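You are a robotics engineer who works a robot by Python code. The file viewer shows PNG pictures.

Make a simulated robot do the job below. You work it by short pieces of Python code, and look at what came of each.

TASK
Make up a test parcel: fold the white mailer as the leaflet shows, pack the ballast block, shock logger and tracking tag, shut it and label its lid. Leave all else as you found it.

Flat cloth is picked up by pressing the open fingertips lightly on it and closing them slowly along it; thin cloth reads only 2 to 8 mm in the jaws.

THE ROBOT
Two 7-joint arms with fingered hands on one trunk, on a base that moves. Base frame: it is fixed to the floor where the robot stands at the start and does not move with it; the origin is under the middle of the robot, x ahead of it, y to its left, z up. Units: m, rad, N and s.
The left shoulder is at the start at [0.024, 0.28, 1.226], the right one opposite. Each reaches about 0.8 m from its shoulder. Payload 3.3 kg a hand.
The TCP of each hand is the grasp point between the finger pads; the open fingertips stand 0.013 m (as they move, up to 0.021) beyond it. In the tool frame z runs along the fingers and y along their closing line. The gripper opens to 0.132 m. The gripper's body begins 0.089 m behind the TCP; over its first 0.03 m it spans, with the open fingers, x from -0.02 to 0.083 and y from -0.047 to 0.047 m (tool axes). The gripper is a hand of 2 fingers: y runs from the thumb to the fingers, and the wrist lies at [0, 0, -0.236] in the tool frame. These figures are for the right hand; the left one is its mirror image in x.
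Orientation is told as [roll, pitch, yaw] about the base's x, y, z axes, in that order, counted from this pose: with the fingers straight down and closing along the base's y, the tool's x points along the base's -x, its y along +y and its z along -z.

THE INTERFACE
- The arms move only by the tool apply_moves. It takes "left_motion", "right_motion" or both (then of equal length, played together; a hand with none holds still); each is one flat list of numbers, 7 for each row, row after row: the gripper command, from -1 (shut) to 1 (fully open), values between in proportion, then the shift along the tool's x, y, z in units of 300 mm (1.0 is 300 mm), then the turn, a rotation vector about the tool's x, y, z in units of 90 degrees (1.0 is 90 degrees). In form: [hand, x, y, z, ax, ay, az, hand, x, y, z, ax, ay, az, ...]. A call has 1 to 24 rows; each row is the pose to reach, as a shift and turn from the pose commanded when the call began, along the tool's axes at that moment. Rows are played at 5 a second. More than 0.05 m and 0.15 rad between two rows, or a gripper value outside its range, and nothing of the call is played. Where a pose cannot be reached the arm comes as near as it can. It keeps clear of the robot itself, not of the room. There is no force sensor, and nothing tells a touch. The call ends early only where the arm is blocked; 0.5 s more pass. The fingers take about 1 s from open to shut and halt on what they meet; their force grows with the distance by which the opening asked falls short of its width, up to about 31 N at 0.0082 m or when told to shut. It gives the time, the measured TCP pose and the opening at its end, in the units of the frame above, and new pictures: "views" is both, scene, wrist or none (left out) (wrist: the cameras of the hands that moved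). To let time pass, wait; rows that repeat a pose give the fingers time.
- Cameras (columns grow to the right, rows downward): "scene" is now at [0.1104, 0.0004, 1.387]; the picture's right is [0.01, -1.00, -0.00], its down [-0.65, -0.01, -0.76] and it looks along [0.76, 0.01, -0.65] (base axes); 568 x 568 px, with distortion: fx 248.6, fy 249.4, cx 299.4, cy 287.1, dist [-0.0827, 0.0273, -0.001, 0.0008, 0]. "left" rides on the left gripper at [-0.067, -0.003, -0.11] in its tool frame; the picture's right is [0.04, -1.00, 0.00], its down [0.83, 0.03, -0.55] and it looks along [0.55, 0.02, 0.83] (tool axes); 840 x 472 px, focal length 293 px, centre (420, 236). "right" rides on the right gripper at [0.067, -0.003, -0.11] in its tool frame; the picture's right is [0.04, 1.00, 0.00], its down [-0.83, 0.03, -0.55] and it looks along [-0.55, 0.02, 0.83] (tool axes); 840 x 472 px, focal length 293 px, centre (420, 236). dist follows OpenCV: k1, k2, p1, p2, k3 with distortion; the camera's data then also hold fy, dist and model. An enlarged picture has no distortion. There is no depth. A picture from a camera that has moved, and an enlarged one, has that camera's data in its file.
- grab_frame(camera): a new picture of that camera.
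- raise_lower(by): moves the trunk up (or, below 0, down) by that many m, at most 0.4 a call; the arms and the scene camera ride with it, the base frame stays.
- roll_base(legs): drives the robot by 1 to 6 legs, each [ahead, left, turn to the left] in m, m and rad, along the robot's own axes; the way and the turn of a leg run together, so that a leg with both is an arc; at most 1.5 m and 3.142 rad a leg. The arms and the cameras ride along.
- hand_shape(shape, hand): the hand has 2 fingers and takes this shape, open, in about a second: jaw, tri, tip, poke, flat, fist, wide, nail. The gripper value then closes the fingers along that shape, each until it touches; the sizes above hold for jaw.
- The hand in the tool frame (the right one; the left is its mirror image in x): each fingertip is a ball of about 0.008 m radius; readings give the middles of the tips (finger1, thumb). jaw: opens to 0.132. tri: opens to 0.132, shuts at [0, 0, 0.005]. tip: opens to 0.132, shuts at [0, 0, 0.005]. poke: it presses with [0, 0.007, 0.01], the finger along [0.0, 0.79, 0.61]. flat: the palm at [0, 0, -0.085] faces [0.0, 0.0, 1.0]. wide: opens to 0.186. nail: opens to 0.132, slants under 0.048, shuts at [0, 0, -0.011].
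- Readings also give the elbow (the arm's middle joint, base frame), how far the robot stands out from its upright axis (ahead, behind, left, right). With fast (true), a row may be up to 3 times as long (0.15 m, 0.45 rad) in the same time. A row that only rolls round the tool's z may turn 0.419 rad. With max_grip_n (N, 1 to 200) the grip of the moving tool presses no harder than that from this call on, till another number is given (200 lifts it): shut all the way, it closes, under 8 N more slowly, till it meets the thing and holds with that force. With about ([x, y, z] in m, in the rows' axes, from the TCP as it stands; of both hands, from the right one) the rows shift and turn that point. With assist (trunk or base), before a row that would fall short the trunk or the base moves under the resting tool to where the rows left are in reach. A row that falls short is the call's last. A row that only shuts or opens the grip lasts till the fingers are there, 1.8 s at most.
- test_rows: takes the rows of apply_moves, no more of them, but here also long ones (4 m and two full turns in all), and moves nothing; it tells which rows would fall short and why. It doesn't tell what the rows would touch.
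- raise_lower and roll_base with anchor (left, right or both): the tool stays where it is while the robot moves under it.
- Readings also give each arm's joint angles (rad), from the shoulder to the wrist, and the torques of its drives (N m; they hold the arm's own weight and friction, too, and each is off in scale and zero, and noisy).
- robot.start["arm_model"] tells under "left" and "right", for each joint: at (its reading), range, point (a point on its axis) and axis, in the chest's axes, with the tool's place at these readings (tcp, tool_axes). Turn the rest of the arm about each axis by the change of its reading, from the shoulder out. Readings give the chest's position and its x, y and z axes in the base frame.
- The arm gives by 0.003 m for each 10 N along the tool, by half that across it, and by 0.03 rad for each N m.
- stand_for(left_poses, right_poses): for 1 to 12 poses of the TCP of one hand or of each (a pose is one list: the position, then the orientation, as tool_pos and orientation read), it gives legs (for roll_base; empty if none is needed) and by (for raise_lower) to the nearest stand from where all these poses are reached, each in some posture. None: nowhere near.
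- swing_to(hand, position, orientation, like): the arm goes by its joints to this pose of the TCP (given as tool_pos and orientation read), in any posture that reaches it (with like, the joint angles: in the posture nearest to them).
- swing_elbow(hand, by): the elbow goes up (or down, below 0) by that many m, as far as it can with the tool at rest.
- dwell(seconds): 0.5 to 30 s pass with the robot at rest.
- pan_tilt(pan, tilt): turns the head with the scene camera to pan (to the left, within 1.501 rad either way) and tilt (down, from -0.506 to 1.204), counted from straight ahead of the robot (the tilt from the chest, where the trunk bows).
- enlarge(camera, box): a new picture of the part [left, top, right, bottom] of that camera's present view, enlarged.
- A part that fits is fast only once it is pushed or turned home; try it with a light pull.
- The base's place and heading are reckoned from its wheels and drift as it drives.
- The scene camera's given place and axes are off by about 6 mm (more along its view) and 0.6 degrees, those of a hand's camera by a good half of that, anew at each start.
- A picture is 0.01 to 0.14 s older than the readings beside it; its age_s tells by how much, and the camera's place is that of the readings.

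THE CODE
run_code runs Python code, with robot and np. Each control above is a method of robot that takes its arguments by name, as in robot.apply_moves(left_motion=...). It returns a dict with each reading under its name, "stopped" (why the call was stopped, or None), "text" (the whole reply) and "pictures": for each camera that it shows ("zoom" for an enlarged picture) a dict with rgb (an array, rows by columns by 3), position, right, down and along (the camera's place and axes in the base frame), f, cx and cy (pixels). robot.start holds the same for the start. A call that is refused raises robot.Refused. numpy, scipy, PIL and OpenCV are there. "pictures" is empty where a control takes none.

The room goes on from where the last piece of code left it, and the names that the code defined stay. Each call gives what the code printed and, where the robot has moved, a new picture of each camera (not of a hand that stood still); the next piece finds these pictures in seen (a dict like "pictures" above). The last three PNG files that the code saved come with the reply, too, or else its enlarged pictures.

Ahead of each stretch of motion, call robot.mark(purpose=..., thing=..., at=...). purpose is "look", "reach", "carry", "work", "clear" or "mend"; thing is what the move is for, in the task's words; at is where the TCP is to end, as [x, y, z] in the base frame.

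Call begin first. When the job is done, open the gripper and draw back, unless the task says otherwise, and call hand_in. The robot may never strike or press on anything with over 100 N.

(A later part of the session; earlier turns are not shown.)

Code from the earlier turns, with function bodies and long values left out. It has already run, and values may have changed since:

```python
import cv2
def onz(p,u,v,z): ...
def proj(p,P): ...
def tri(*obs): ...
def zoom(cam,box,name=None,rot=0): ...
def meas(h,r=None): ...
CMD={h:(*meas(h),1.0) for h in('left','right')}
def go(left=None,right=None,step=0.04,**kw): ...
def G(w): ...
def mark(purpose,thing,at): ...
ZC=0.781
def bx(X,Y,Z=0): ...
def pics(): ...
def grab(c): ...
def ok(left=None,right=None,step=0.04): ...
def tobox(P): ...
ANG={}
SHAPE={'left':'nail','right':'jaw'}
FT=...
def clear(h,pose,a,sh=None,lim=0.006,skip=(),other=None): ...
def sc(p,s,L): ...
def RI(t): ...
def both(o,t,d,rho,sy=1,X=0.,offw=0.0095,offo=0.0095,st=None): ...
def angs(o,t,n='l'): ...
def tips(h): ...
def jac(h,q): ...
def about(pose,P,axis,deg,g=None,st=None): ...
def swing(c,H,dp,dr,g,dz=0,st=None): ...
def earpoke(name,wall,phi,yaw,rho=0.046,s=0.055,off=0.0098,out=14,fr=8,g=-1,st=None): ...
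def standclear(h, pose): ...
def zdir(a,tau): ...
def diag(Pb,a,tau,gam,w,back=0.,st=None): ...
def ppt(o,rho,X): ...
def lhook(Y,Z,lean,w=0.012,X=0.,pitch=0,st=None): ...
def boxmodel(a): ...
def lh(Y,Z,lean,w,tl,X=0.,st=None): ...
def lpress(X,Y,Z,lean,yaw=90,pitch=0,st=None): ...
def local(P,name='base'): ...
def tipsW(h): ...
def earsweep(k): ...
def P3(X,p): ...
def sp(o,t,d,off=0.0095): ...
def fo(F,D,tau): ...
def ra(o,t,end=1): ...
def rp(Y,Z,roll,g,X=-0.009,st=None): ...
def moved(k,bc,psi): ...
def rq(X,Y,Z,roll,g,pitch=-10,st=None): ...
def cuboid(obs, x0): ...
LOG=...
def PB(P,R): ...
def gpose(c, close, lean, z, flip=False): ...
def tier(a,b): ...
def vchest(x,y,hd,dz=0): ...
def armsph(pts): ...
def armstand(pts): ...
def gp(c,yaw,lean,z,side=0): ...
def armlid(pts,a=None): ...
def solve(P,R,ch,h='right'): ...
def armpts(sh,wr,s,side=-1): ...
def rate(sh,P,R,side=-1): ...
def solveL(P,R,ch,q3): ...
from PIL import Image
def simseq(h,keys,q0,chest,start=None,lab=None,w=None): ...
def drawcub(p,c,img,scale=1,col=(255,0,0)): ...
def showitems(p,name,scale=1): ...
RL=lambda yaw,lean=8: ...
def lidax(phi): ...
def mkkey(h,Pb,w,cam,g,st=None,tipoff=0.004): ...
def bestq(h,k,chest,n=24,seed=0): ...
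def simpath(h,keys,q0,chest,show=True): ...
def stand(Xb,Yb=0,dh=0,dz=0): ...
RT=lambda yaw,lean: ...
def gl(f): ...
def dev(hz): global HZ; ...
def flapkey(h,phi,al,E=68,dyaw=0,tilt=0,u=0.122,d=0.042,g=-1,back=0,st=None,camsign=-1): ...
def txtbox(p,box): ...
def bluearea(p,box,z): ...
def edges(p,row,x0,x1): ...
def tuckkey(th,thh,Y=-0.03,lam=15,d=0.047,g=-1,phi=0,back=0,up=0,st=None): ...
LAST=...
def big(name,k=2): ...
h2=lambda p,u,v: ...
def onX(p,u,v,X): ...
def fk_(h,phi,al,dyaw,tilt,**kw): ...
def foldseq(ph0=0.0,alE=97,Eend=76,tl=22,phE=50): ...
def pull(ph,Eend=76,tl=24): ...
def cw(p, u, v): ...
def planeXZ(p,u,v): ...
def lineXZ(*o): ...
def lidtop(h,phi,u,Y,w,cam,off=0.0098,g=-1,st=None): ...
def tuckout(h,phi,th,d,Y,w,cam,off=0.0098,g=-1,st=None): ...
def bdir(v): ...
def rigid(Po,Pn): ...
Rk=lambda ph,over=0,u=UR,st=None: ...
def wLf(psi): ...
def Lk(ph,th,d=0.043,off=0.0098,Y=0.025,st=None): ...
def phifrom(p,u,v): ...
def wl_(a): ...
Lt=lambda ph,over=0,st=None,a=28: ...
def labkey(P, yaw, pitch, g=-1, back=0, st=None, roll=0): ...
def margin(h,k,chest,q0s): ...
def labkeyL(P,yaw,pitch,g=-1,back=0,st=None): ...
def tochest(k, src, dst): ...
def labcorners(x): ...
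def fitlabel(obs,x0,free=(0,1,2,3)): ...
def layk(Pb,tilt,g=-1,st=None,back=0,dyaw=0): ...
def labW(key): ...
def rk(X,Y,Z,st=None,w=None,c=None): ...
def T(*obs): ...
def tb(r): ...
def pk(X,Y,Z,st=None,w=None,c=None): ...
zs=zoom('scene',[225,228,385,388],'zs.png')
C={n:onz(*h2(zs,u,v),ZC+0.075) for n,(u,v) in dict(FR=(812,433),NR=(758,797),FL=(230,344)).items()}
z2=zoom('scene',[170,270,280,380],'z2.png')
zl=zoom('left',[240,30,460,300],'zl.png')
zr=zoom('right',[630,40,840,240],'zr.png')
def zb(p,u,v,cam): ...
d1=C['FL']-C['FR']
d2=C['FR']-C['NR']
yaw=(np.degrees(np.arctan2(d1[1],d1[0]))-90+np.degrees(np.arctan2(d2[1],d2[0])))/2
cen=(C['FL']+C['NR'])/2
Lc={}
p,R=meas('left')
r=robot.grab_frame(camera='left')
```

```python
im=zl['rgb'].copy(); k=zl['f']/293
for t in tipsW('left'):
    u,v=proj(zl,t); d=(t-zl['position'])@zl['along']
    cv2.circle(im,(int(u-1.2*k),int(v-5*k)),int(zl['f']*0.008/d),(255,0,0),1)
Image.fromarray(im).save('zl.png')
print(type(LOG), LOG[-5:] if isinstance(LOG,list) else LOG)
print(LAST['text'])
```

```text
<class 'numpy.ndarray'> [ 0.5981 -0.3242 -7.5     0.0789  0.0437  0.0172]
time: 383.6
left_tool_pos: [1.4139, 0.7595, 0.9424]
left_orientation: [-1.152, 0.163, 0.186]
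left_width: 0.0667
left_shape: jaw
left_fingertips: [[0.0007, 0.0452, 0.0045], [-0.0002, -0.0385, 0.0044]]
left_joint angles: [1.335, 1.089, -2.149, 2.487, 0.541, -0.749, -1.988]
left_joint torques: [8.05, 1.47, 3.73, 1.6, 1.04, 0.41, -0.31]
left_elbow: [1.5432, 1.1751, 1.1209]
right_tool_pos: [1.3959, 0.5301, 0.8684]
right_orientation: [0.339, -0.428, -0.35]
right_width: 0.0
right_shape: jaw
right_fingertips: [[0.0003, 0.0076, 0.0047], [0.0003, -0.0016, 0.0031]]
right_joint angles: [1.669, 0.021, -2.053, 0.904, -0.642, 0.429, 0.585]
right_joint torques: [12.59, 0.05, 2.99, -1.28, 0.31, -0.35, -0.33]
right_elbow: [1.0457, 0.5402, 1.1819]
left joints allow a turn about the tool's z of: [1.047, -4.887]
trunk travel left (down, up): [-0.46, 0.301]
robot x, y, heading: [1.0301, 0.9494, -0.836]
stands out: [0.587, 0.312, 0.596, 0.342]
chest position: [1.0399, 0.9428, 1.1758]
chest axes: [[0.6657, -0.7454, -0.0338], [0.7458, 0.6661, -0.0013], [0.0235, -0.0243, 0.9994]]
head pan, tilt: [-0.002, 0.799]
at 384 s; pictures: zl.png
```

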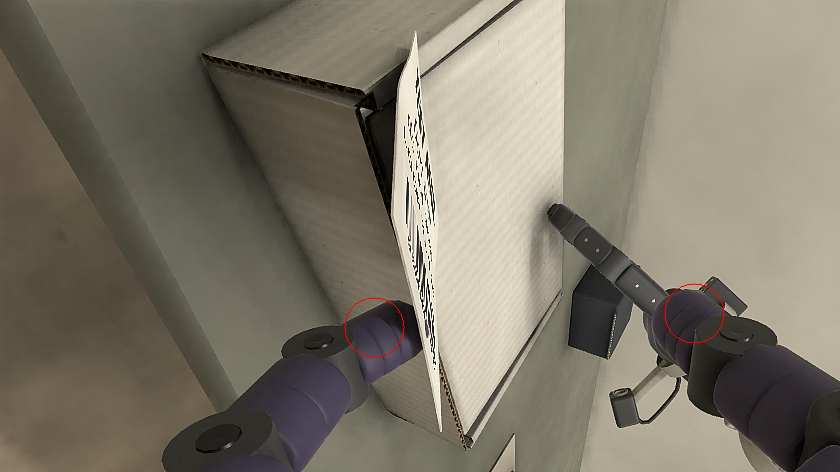

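```python
p,R,g=CMD['left'][:3]
dy=0.033
kp=(p+R[:,1]*dy+bdir((0.008,-0.003,-0.004)),R,-1)
print(tobox(kp[0]))
for REL in (10,14,18):
    K=[kp,layk((-0.10,0.06,0.15),12),layk((-0.04,-0.02,0.135),10),layk((-0.04,-0.02,0.114),11),layk((-0.045,-0.02,0.101),23),layk((-0.09,-0.02,0.103),23)]
    print(REL,ok(left=K))
    print(REL,'end',ok(left=K+[layk((-0.12,0.08,0.15),23)]))
```

```text
[-0.1414  0.1039  0.1279]
10 True
TEST 14 rows: ['left hand would fall short: row 12, 13, 14 (row 12: joint 5, 7 at its end (1 is at the shoulder); short by 0.039 m and 0.0 rad; another posture of the arm reaches the last pose; with assist the robot looks for a place from which the rows are in reach)']
10 end False
14 True
14 end True
18 True
18 end True
at 384 s; pictures: scene
```

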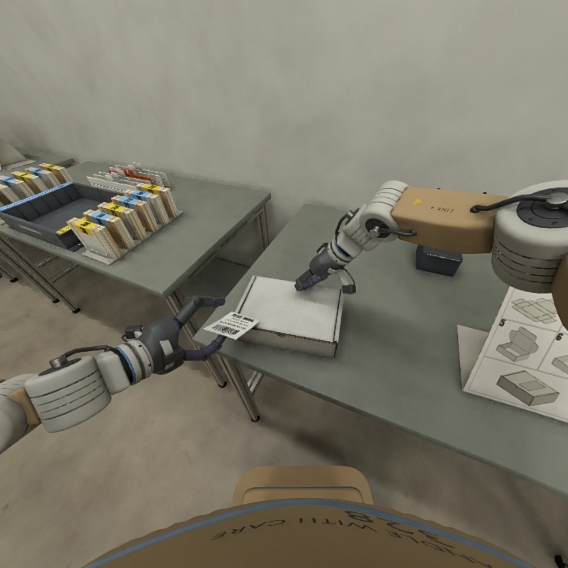

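```python
REL=14
mark('mend','label',kp[0])
kR=pk(0.05,-0.075,0.135,st=0.012)
pr,Rr,_=CMD['right'][:3]
go(left=[kp+(0.0052,),kp,kp],right=[(pr+np.array([0,0,0.015]),Rr,-1,0.008),kR],max_grip_n=6)
print(LAST['left_fingertips'],LAST['left_width'])
z2=zoom('scene',[170,270,280,380],'z2.png'); big('z2.png')
zl=zoom('left',[300,10,520,290],'zl.png')
```

```text
left pos [0.2595 0.2052 0.9086] err [ 1.   0.7 -0.3] rot [ 0.1 -0.1 -0.1] w 0.0217 q [ 1.16  1.04 -2.14  2.42  0.71 -0.68 -2.16] tau [ 6.9  2.9  3.5  2.3  1.   0.6 -0.4]
right pos [0.457  0.0345 0.92  ] err [-0.7 -0.9  0.7] rot [-0.2  0.1  0.6] w 0.0 q [ 1.82  0.28 -1.99  1.31 -0.71  0.3   0.71] tau [14.3 -0.2  5.  -1.7  0.8 -0.  -0.4]
t 386.9  
[[0.0, 0.0135, 0.0028], [0.0003, -0.016, 0.0031]] 0.0217
at 388 s; pictures: scene, right, left, z2.png, zl.png
```

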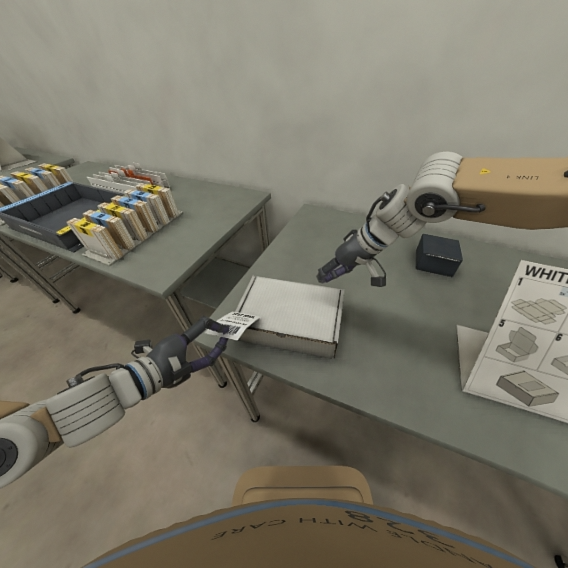

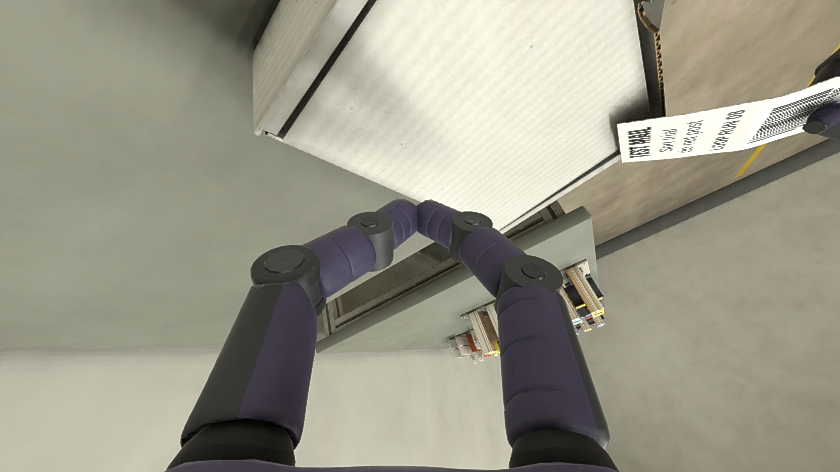

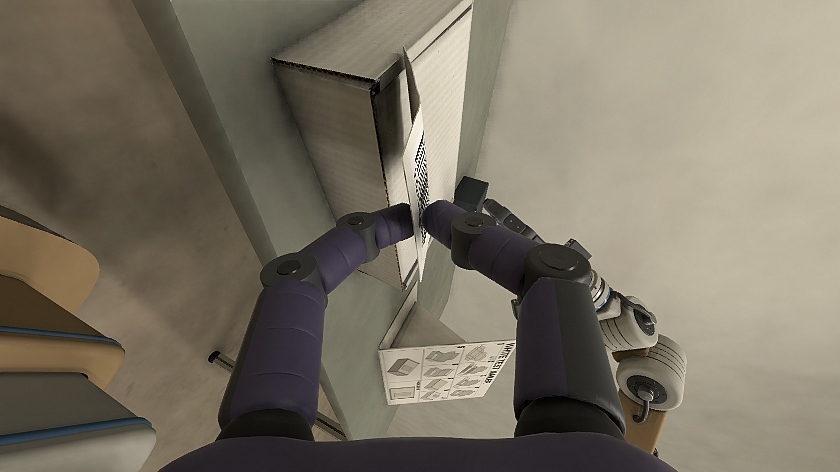

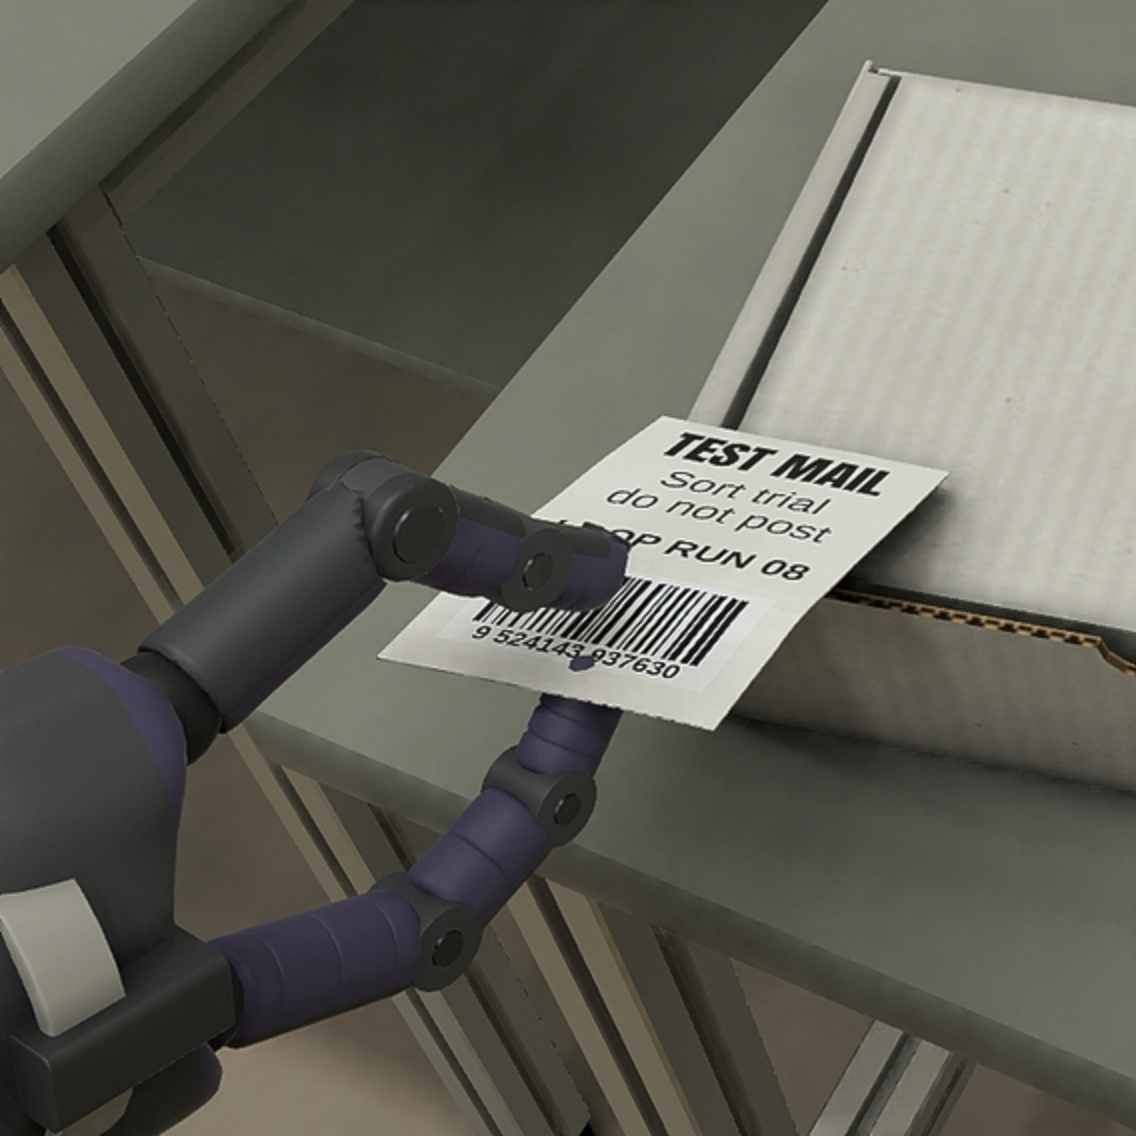

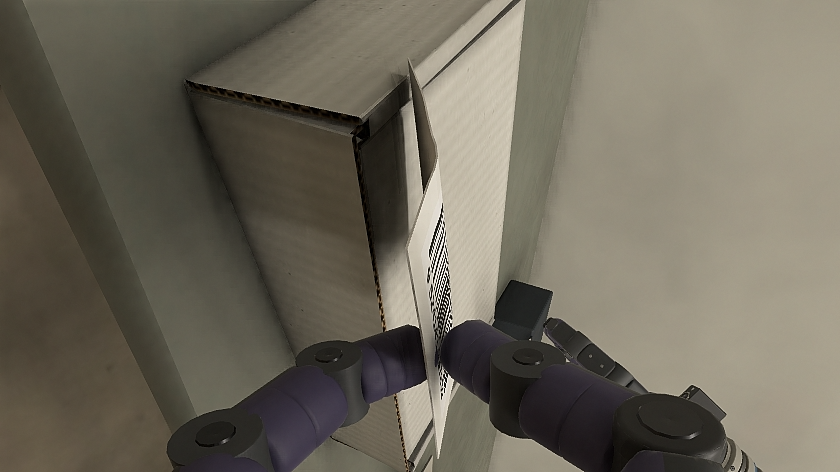

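```python
zl=zoom('left',[300,10,520,290],'zl.png')
z2=zoom('scene',[170,270,280,380],'z2.png'); big('z2.png')
zr=zoom('right',[600,40,840,200],'zr.png')
```

```text
at 388 s; pictures: zl.png, z2.png, zr.png
```

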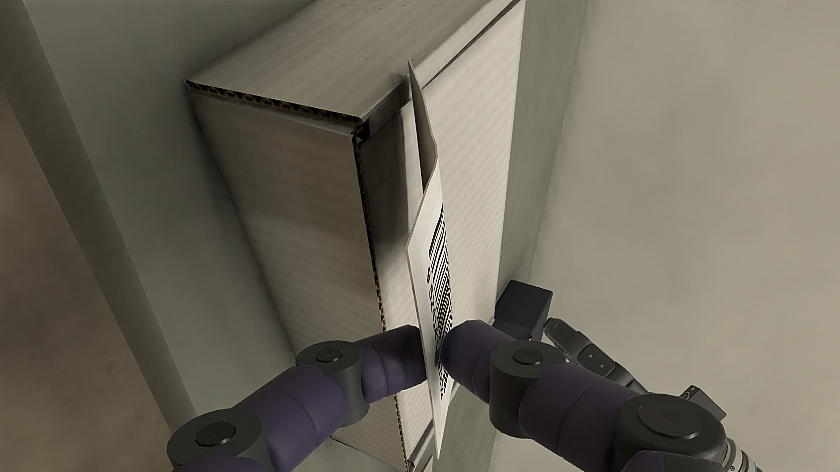

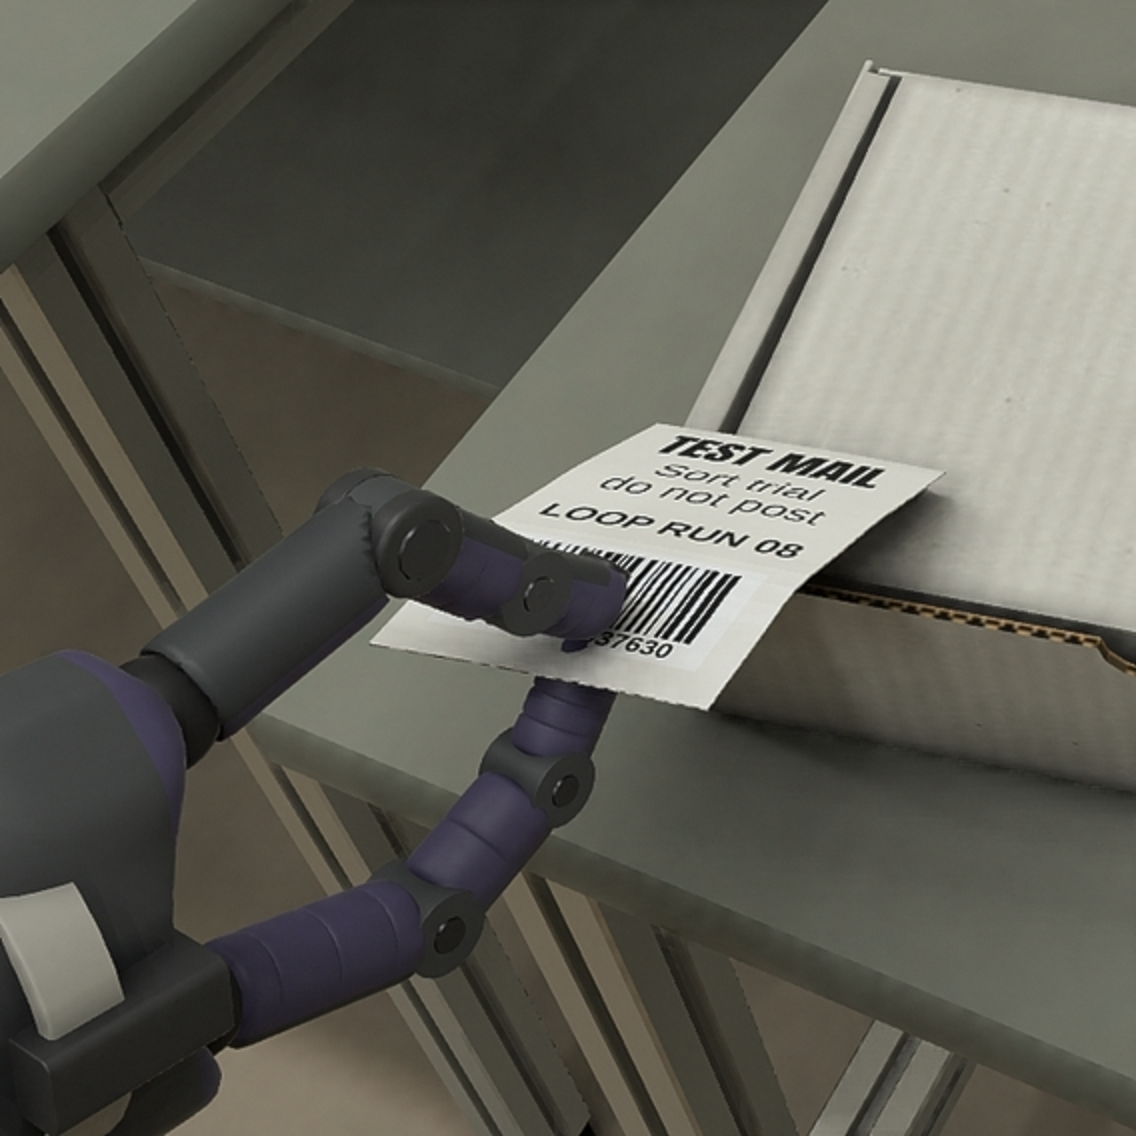

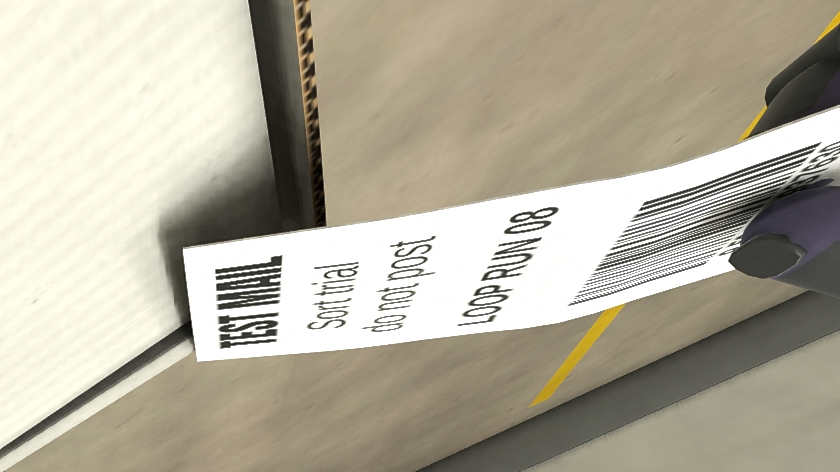

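```python
Lc={}
Lc['FR']=tri(h2(z2,945,471),zb(zr,184,247,'r'))
Lc['FL']=tri(h2(z2,657,423),zb(zr,198,361,'r'),zb(zl,408,58,'l'))
Lc['FL2']=tri(h2(z2,657,423),zb(zl,408,58,'l'))
Lc['NR']=tri(h2(z2,709,709),zb(zl,438,459,'l'))
Lc['NL']=tri(h2(z2,371,643),zb(zl,408,248,'l'))
p,R=meas('left')
for n,(X,e) in Lc.items(): print(n,tobox(X).round(4),e,(R.T@(X-p)).round(4))
print([tobox(t).round(4) for t in tipsW('left')])
a=tobox(Lc['NL'][0])-tobox(Lc['NR'][0]); print('yaw near edge',np.degrees(np.arctan2(a[1],a[0]))-90,'roll',np.degrees(np.arcsin(a[2]/np.linalg.norm(a))),np.linalg.norm(a))
a=tobox(Lc['FL'][0])-tobox(Lc['FR'][0]); print('yaw far edge',np.degrees(np.arctan2(a[1],a[0]))-90,'roll',np.degrees(np.arcsin(a[2]/np.linalg.norm(a))),np.linalg.norm(a))
```

```text
FR [-0.0539  0.057   0.0859] [0.0014, 0.0014] [0.0103 0.0007 0.1066]
FL [-0.0508  0.1334  0.0784] [0.0017, 0.0035, 0.0025] [-0.0633  0.0053  0.085 ]
FL2 [-0.0496  0.1328  0.0753] [0.0004, 0.0004] [-0.0636  0.0076  0.0875]
NR [-0.153   0.0663  0.132 ] [0.0001, 0.0001] [0.0405 0.0019 0.0011]
NL [-0.1481  0.143   0.1244] [0.0008, 0.0008] [-0.034   0.0059 -0.019 ]
[array([-0.1438,  0.1034,  0.1143]), array([-0.1308,  0.1033,  0.1408])]
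yaw near edge -3.65568837812782 roll -5.694504537848222 0.07718768806071064
yaw far edge -2.2798045145298147 roll -5.543304217585495 0.07679096370412915
at 388 s; pictures: none, as the robot has not moved
```

```python
from scipy.spatial.transform import Rotation as Rot_
def rotB(ax,deg): return Rot_.from_rotvec(bdir(ax)*np.radians(deg)).as_matrix()
Rnow=CMD['left'][1].copy()
Rsq=rotB((np.cos(np.radians(23)),0,-np.sin(np.radians(23))),3.5)@rotB((0,0,1),3.0)@Rnow     # tilt 23
WO_=0.03
def lk(X,Y,Z,tilt,st=None,w=None,Rb=None):
    w=WO_ if w is None else w
    R=rotB((0,1,0),tilt-23)@(Rsq if Rb is None else Rb)
    k=(bx(X,Y,Z)-R@np.array([0,w/2+0.010,0.0045]),R,G(w)); return k+(st,) if st else k
KL=[lk(-0.136,0.098,0.128,15,st=0.008),lk(-0.085,0.04,0.130,15,st=0.022),lk(-0.042,-0.02,0.126,15,st=0.022)]
for k in KL: print(clear('left',k,ANG,lim=0.02,other=CMD['right']))
print(ok(left=KL+[lk(-0.042,-0.02,0.105,18),lk(-0.046,-0.02,0.089,30),lk(-0.09,-0.02,0.089,30)]))
mark('mend','label',KL[-1][0])
go(left=KL)
print(LAST['left_fingertips'],LAST['left_width'])
zs=zoom('scene',[225,228,385,388],'zs.png'); big('zs.png')
zl=zoom('left',[280,10,500,290],'zl.png')
rr=grab('right'); Image.fromarray(rr['rgb']).save('r.png')
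```

```text
{}
{}
{}
True
left pos [0.3691 0.0886 0.9306] err [ 1.5  1.8 -1.5] rot [-0.1 -0.1 -0. ] w 0.0286 q [ 1.09  0.45 -1.91  2.06  0.82 -0.98 -2.28] tau [10.8  0.6  4.9  1.7  0.9  0.6 -0.3]
right pos [0.4572 0.034  0.92  ] err [-0.5 -1.5  0.7] rot [-0.2  0.1  0.6] w 0.0 q [ 1.82  0.28 -1.99  1.31 -0.71  0.3   0.71] tau [13.8 -0.2  5.1 -1.7  0.9 -0.  -0.3]
t 390.7  
[[-0.0001, 0.0211, 0.0051], [0.0007, -0.0231, 0.0047]] 0.0286
at 391 s; pictures: scene, left, zs.png, zl.png, r.png
```

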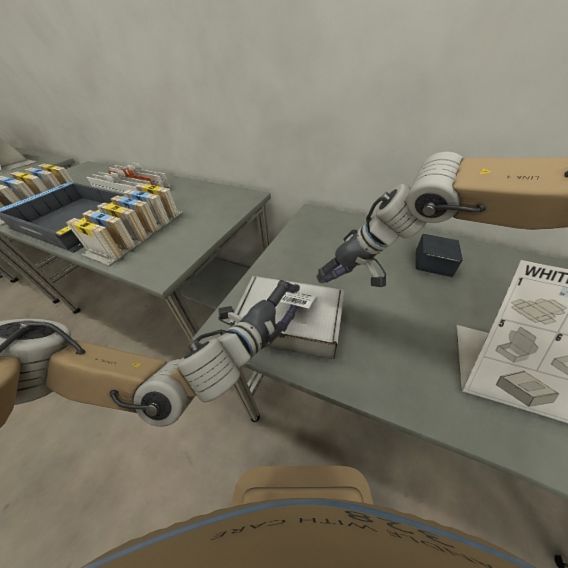

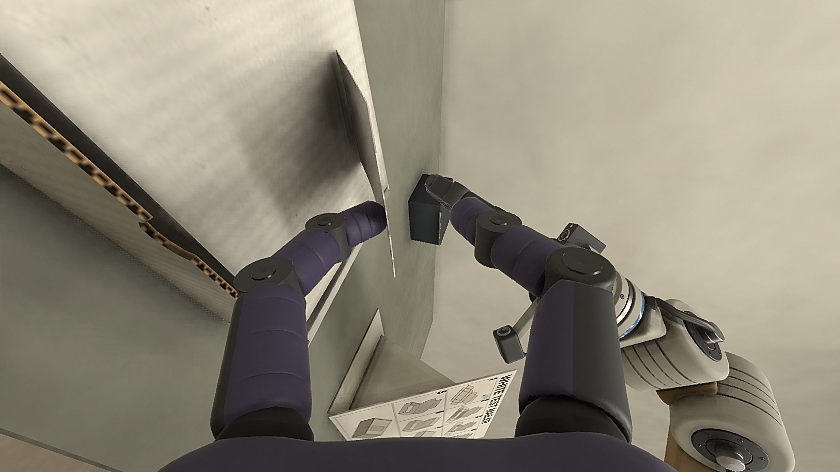

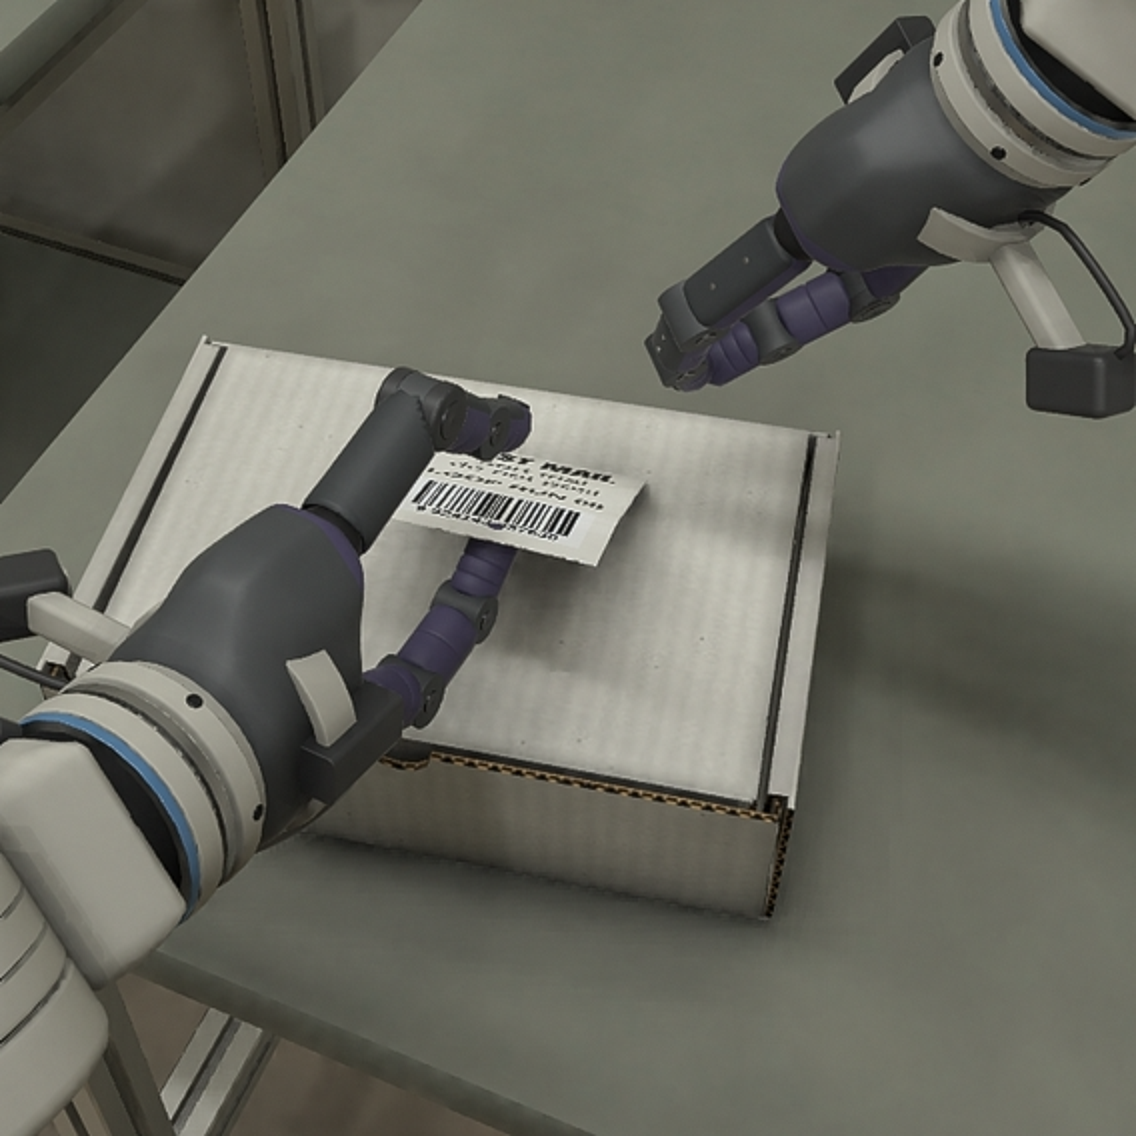

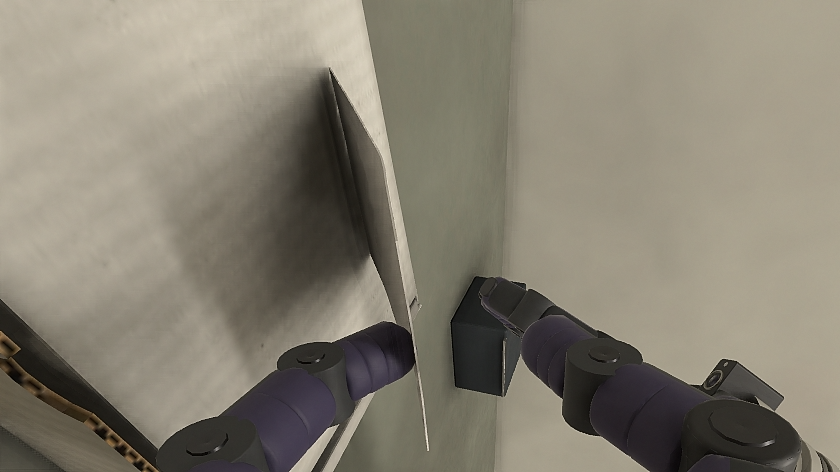

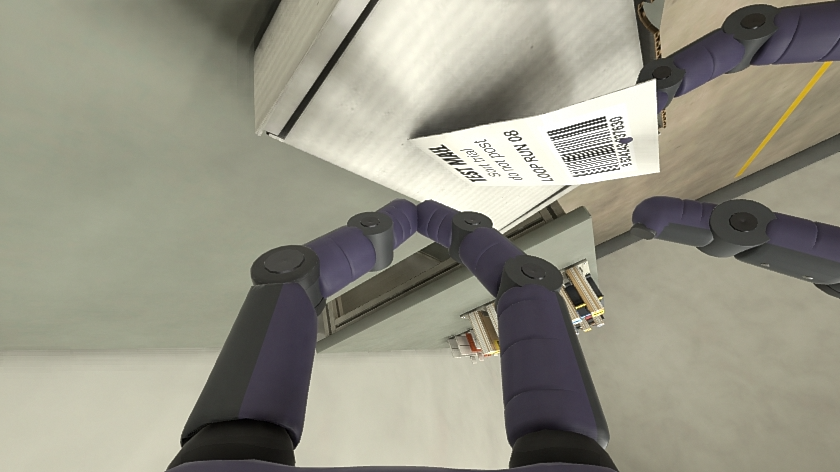

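```python
Lc={}
Lc['FR']=tri(h2(zs,648,482),(rr,420,144))
Lc['NR']=tri(h2(zs,596,567),(rr,665,85),zb(zl,428,450,'l'))
Lc['NL']=tri(h2(zs,393,521),(rr,670,177))
Lc['FL']=tri((rr,477,192),zb(zl,330,67,'l'))
Lc['lidFR']=tri(h2(zs,810,435),(rr,292,143))
p,R=meas('left')
for n,(X,e) in Lc.items(): print(n,tobox(X).round(4),e,(R.T@(X-p)).round(4))
print([tobox(t).round(4) for t in tipsW('left')])
print('FR on lid',tobox(onz(*h2(zs,648,482),ZC+0.076)),'FL on lid',tobox(onz(*zb(zl,330,67,'l'),ZC+0.076)))
for n,(u,v) in dict(FR=(810,435),NR=(757,799),FL=(227,346)).items(): print(n,tobox(onz(*h2(zs,u,v),ZC+0.075)).round(4))
kl=lk(-0.047,-0.02,0.089,27)
print(clear('left',kl,ANG,lim=0.02))
for w,c in [((-0.12,-0.5,0.86),(-0.75,-0.55,-0.4)),((0.05,-0.55,0.83),(-0.75,-0.55,-0.4)),((0.1,-0.55,0.83),(-0.95,-0.25,-0.1)),((0.2,-0.55,0.8),(-0.95,-0.25,-0.1)),((0.0,-0.65,0.76),(-0.95,-0.25,-0.1))]:
    ks=[pk(0.035,-0.02,0.10,w=w,c=c),pk(0.035,-0.02,0.078,w=w,c=c),pk(0.005,-0.02,0.078,w=w,c=c)]
    print(w,c,[clear('left',kl,ANG,lim=0.0,other=k) for k in ks[1:]],ok(right=ks))
```

```text
FR [ 0.04   -0.0603  0.082 ] [0.0009, 0.0009] [0.0126 0.0402 0.1027]
NR [-0.0493 -0.0556  0.1379] [0.0009, 0.0018, 0.0016] [0.0391 0.014  0.004 ]
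NL [-0.0456  0.0091  0.1443] [0.0034, 0.0034] [-0.0231  0.0084 -0.0146]
FL [0.0478 0.0171 0.0777] [0.0027, 0.0027] [-0.0636  0.0437  0.0871]
lidFR [ 0.0764 -0.1158  0.0809] [0.0002, 0.0002] [0.0544 0.0289 0.153 ]
[array([-0.0386, -0.0185,  0.128 ]), array([-0.0259, -0.0202,  0.1703])]
FR on lid [ 0.0442 -0.0601  0.076 ] FL on lid [0.0456 0.0165 0.076 ]
FR [ 0.0819 -0.116   0.075 ]
NR [-0.08   -0.1159  0.075 ]
FL [0.0811 0.1161 0.075 ]
{'F': 'fm+14i', 'L': 'fm+10o', 'T': 'fm+13i'}
(-0.12, -0.5, 0.86) (-0.75, -0.55, -0.4) [{'other': 'ttip-fp+5'}, {'other': 'td-fp-14'}] True
(0.05, -0.55, 0.83) (-0.75, -0.55, -0.4) [{'other': 'ttip-fp+12'}, {'other': 'ttip-fp-15'}] True
(0.1, -0.55, 0.83) (-0.95, -0.25, -0.1) [{}, {'other': 'ttip-fp+4'}] True
(0.2, -0.55, 0.8) (-0.95, -0.25, -0.1) [{}, {'other': 'ttip-fp+8'}] True
(0.0, -0.65, 0.76) (-0.95, -0.25, -0.1) [{}, {'other': 'ttip-fp-1'}] True
at 391 s; pictures: scene
```

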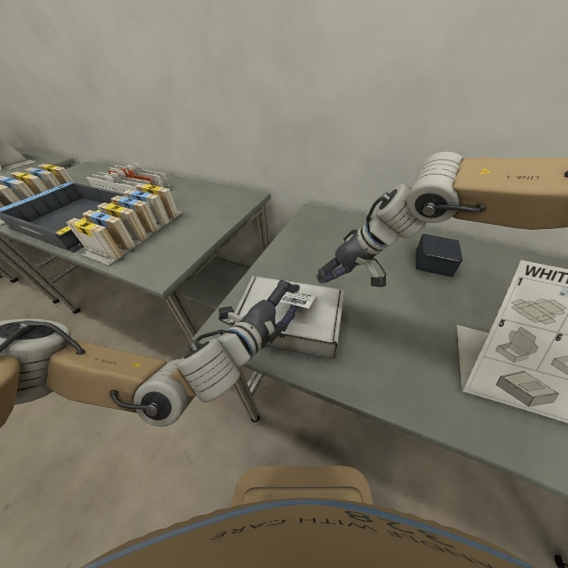

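```python
Rsq=rotB((0,0,1),1.5)@Rsq
wR=np.array((0.2,-0.55,0.8));cR=np.array((-0.95,-0.25,-0.1))
def lk(X,Y,Z,tilt,st=None,w=None,Rb=None):
    w=WO_ if w is None else w
    R=rotB((0,1,0),tilt-23)@(Rsq if Rb is None else Rb)
    k=(bx(X,Y,Z)-R@np.array([0,w/2+0.0065,0.005]),R,G(w)); return k+(st,) if st else k
KL=[lk(-0.040,-0.0195,0.108,19,st=0.008),lk(-0.045,-0.0195,0.0885,29,st=0.006)]
KR=[pk(0.04,-0.045,0.125),pk(0.036,-0.02,0.102)]
for k in KL: print(clear('left',k,ANG,lim=0.02,other=KR[-1]))
print(clear('left',KL[-1],ANG,lim=0.0,other=pk(0.006,-0.02,0.079)))
mark('mend','label',KL[-1][0])
go(left=KL,right=KR,step=0.02)
print([tobox(t).round(4) for t in tipsW('left')],[tobox(t).round(4) for t in tipsW('right')])
zs=zoom('scene',[225,228,385,388],'zs.png'); big('zs.png')
zl=zoom('left',[280,0,500,280],'zl.png')
rr=grab('right')
```

```text
{}
{'F': 'fm+12i', 'L': 'ftip+8o', 'T': 'fm+10i'}
{'other': 'ttip-fm+9'}
left pos [0.3674 0.0892 0.8906] err [-0.9  1.5  0.3] rot [-0.2 -0.3  0.1] w 0.0295 q [ 1.05  0.48 -1.58  2.02 -0.07 -1.07 -1.62] tau [11.   0.6  5.2  1.3  1.1  0.1 -0.4]
right pos [0.4415 0.0892 0.8897] err [ 0.2 -1.3  1.2] rot [-0.3  0.   0.1] w 0.0 q [ 1.6  -0.16 -2.23  0.38 -0.64  1.08  1.02] tau [15.4 -0.3  1.8 -2.3  0.6  0.1 -0.3]
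t 393.2  
[array([-0.0458, -0.0183,  0.0873]), array([-0.0228, -0.0191,  0.1271])] [array([ 0.0322, -0.0124,  0.1094]), array([ 0.0361, -0.0213,  0.1032])]
at 393 s; pictures: scene, right, left, zs.png, zl.png
```

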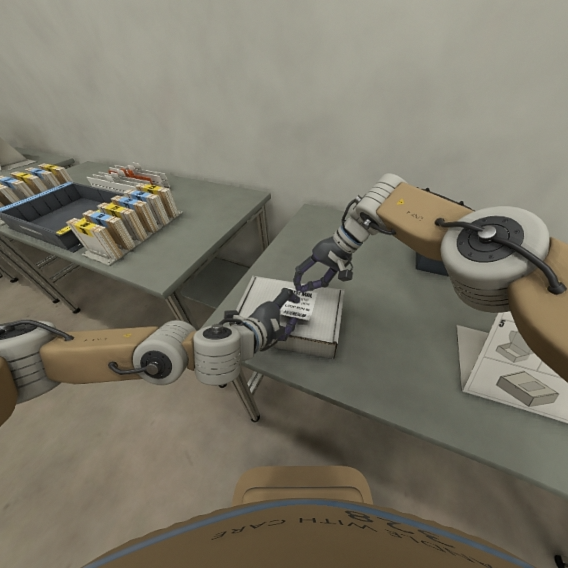

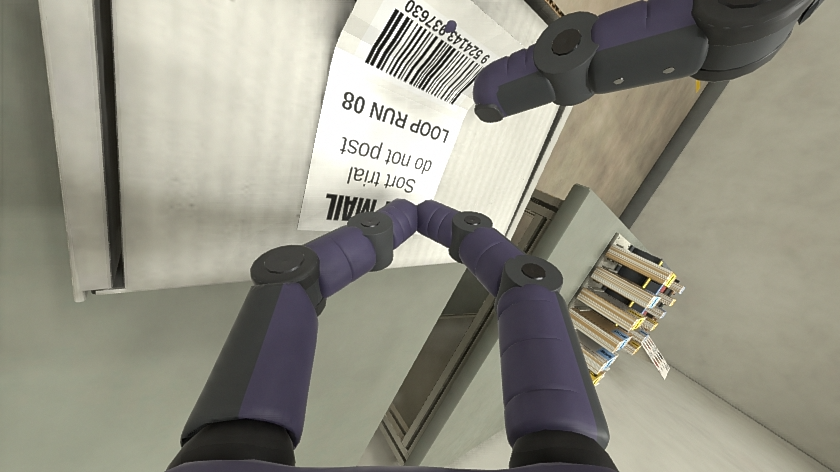

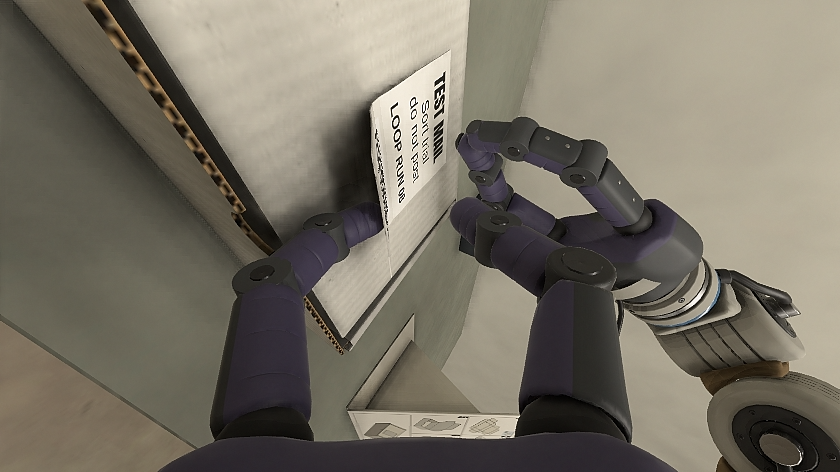

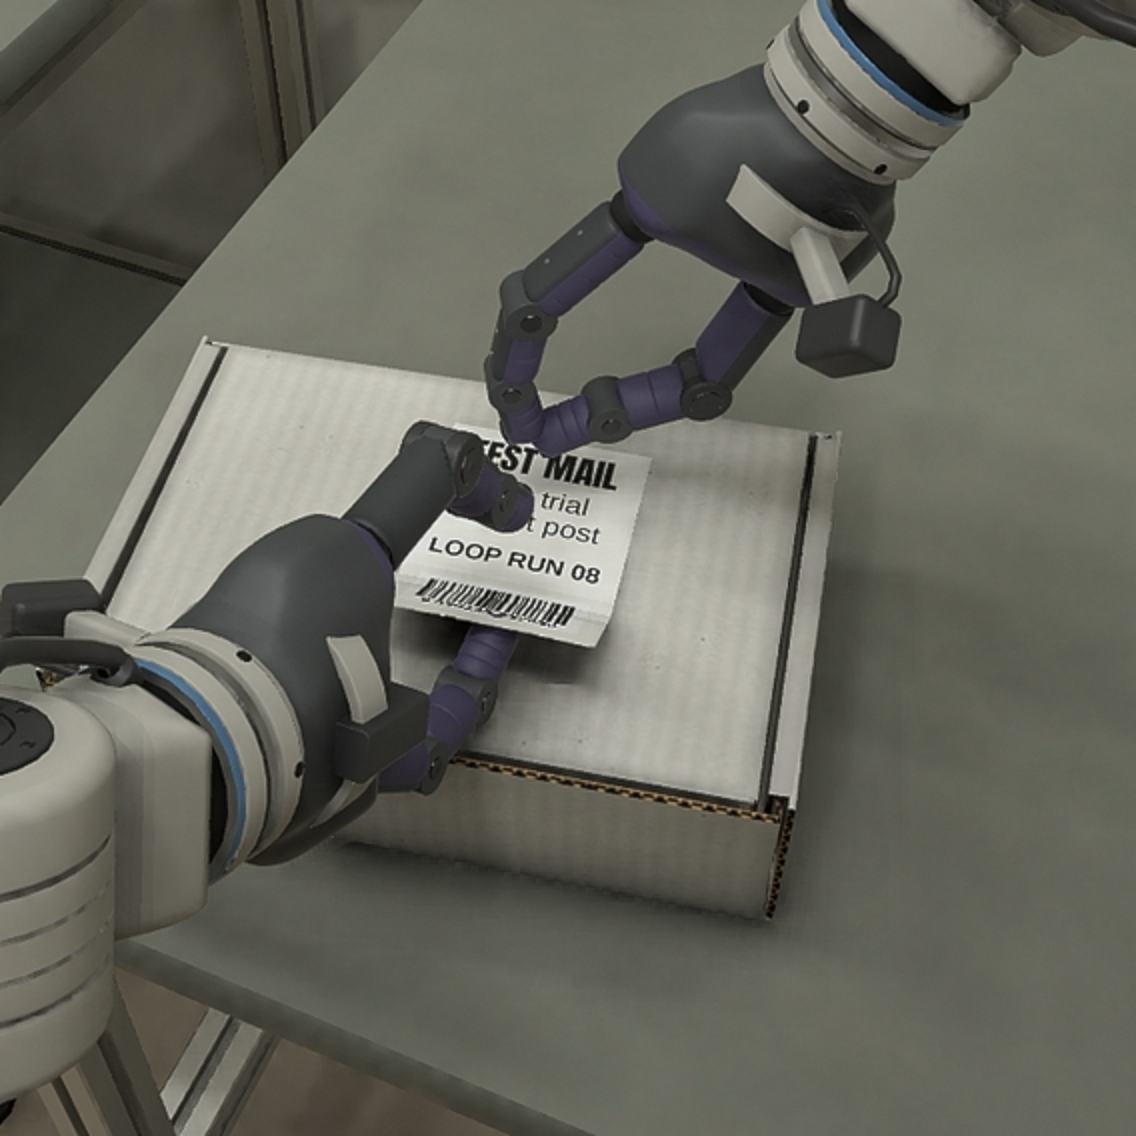

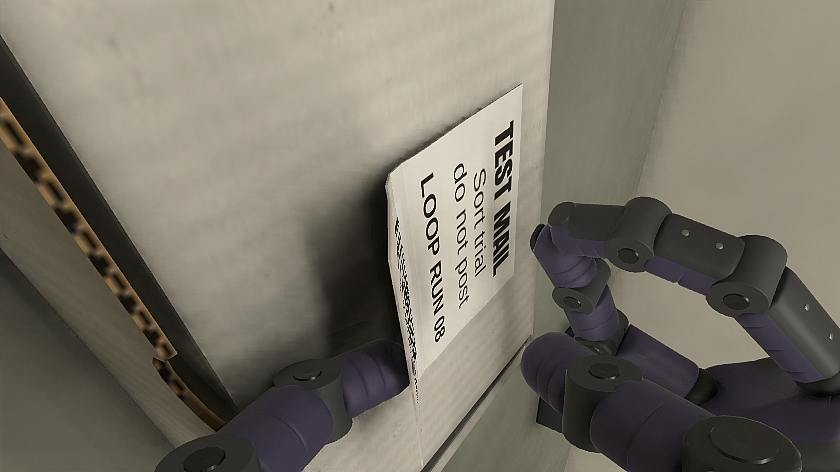

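```python
for n,(u,v) in dict(FL=(455,424),FR=(652,457),mR=(615,594)).items(): print(n,tobox(onz(*h2(zs,u,v),ZC+0.0755)).round(4))
FLp=tobox(onz(*h2(zs,455,424),ZC+0.0755)); FRp=tobox(onz(*h2(zs,652,457),ZC+0.0755))
yawl=np.degrees(np.arctan2(FLp[1]-FRp[1],FLp[0]-FRp[0]))-90; print('yaw',yawl)
if abs(yawl)<2.5 and abs((FLp[0]+FRp[0])/2-0.055)<0.007:
    KR=[pk(0.036,-0.02,0.088,st=0.008),pk(0.036,-0.02,0.078,st=0.0035)]
    KR+=[KR[-1],KR[-1]]
    mark('work','label',KR[-1][0])
    go(right=KR)
    print([tobox(t).round(4) for t in tipsW('right')])
    zs=zoom('scene',[225,228,385,388],'zs.png'); big('zs.png')
    zl=zoom('left',[280,0,500,280],'zl.png')
```

```text
FL [0.0584 0.0171 0.0755]
FR [ 0.0575 -0.0591  0.0755]
mR [-0.0093 -0.0572  0.0755]
yaw -0.6312169627709778
left pos [0.3678 0.0892 0.8904] err [-0.4  1.5  0.1] rot [-0.1 -0.3  0.1] w 0.0297 q [ 1.05  0.48 -1.58  2.01 -0.08 -1.06 -1.62] tau [11.1 -0.6  5.4  2.1  1.1  0.4 -0.3]
right pos [0.4424 0.0875 0.8691] err [ 1.1 -3.   4.6] rot [-0.1 -0.2  0.3] w 0.0 q [ 1.55 -0.17 -2.29  0.36 -0.52  1.09  1.1 ] tau [12.4 -1.3  1.5 -1.7  0.3 -0.3 -0.3]
t 394.7  
[array([ 0.0334, -0.0123,  0.088 ]), array([ 0.0364, -0.0229,  0.0844])]
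at 395 s; pictures: scene, right, zs.png, zl.png
```

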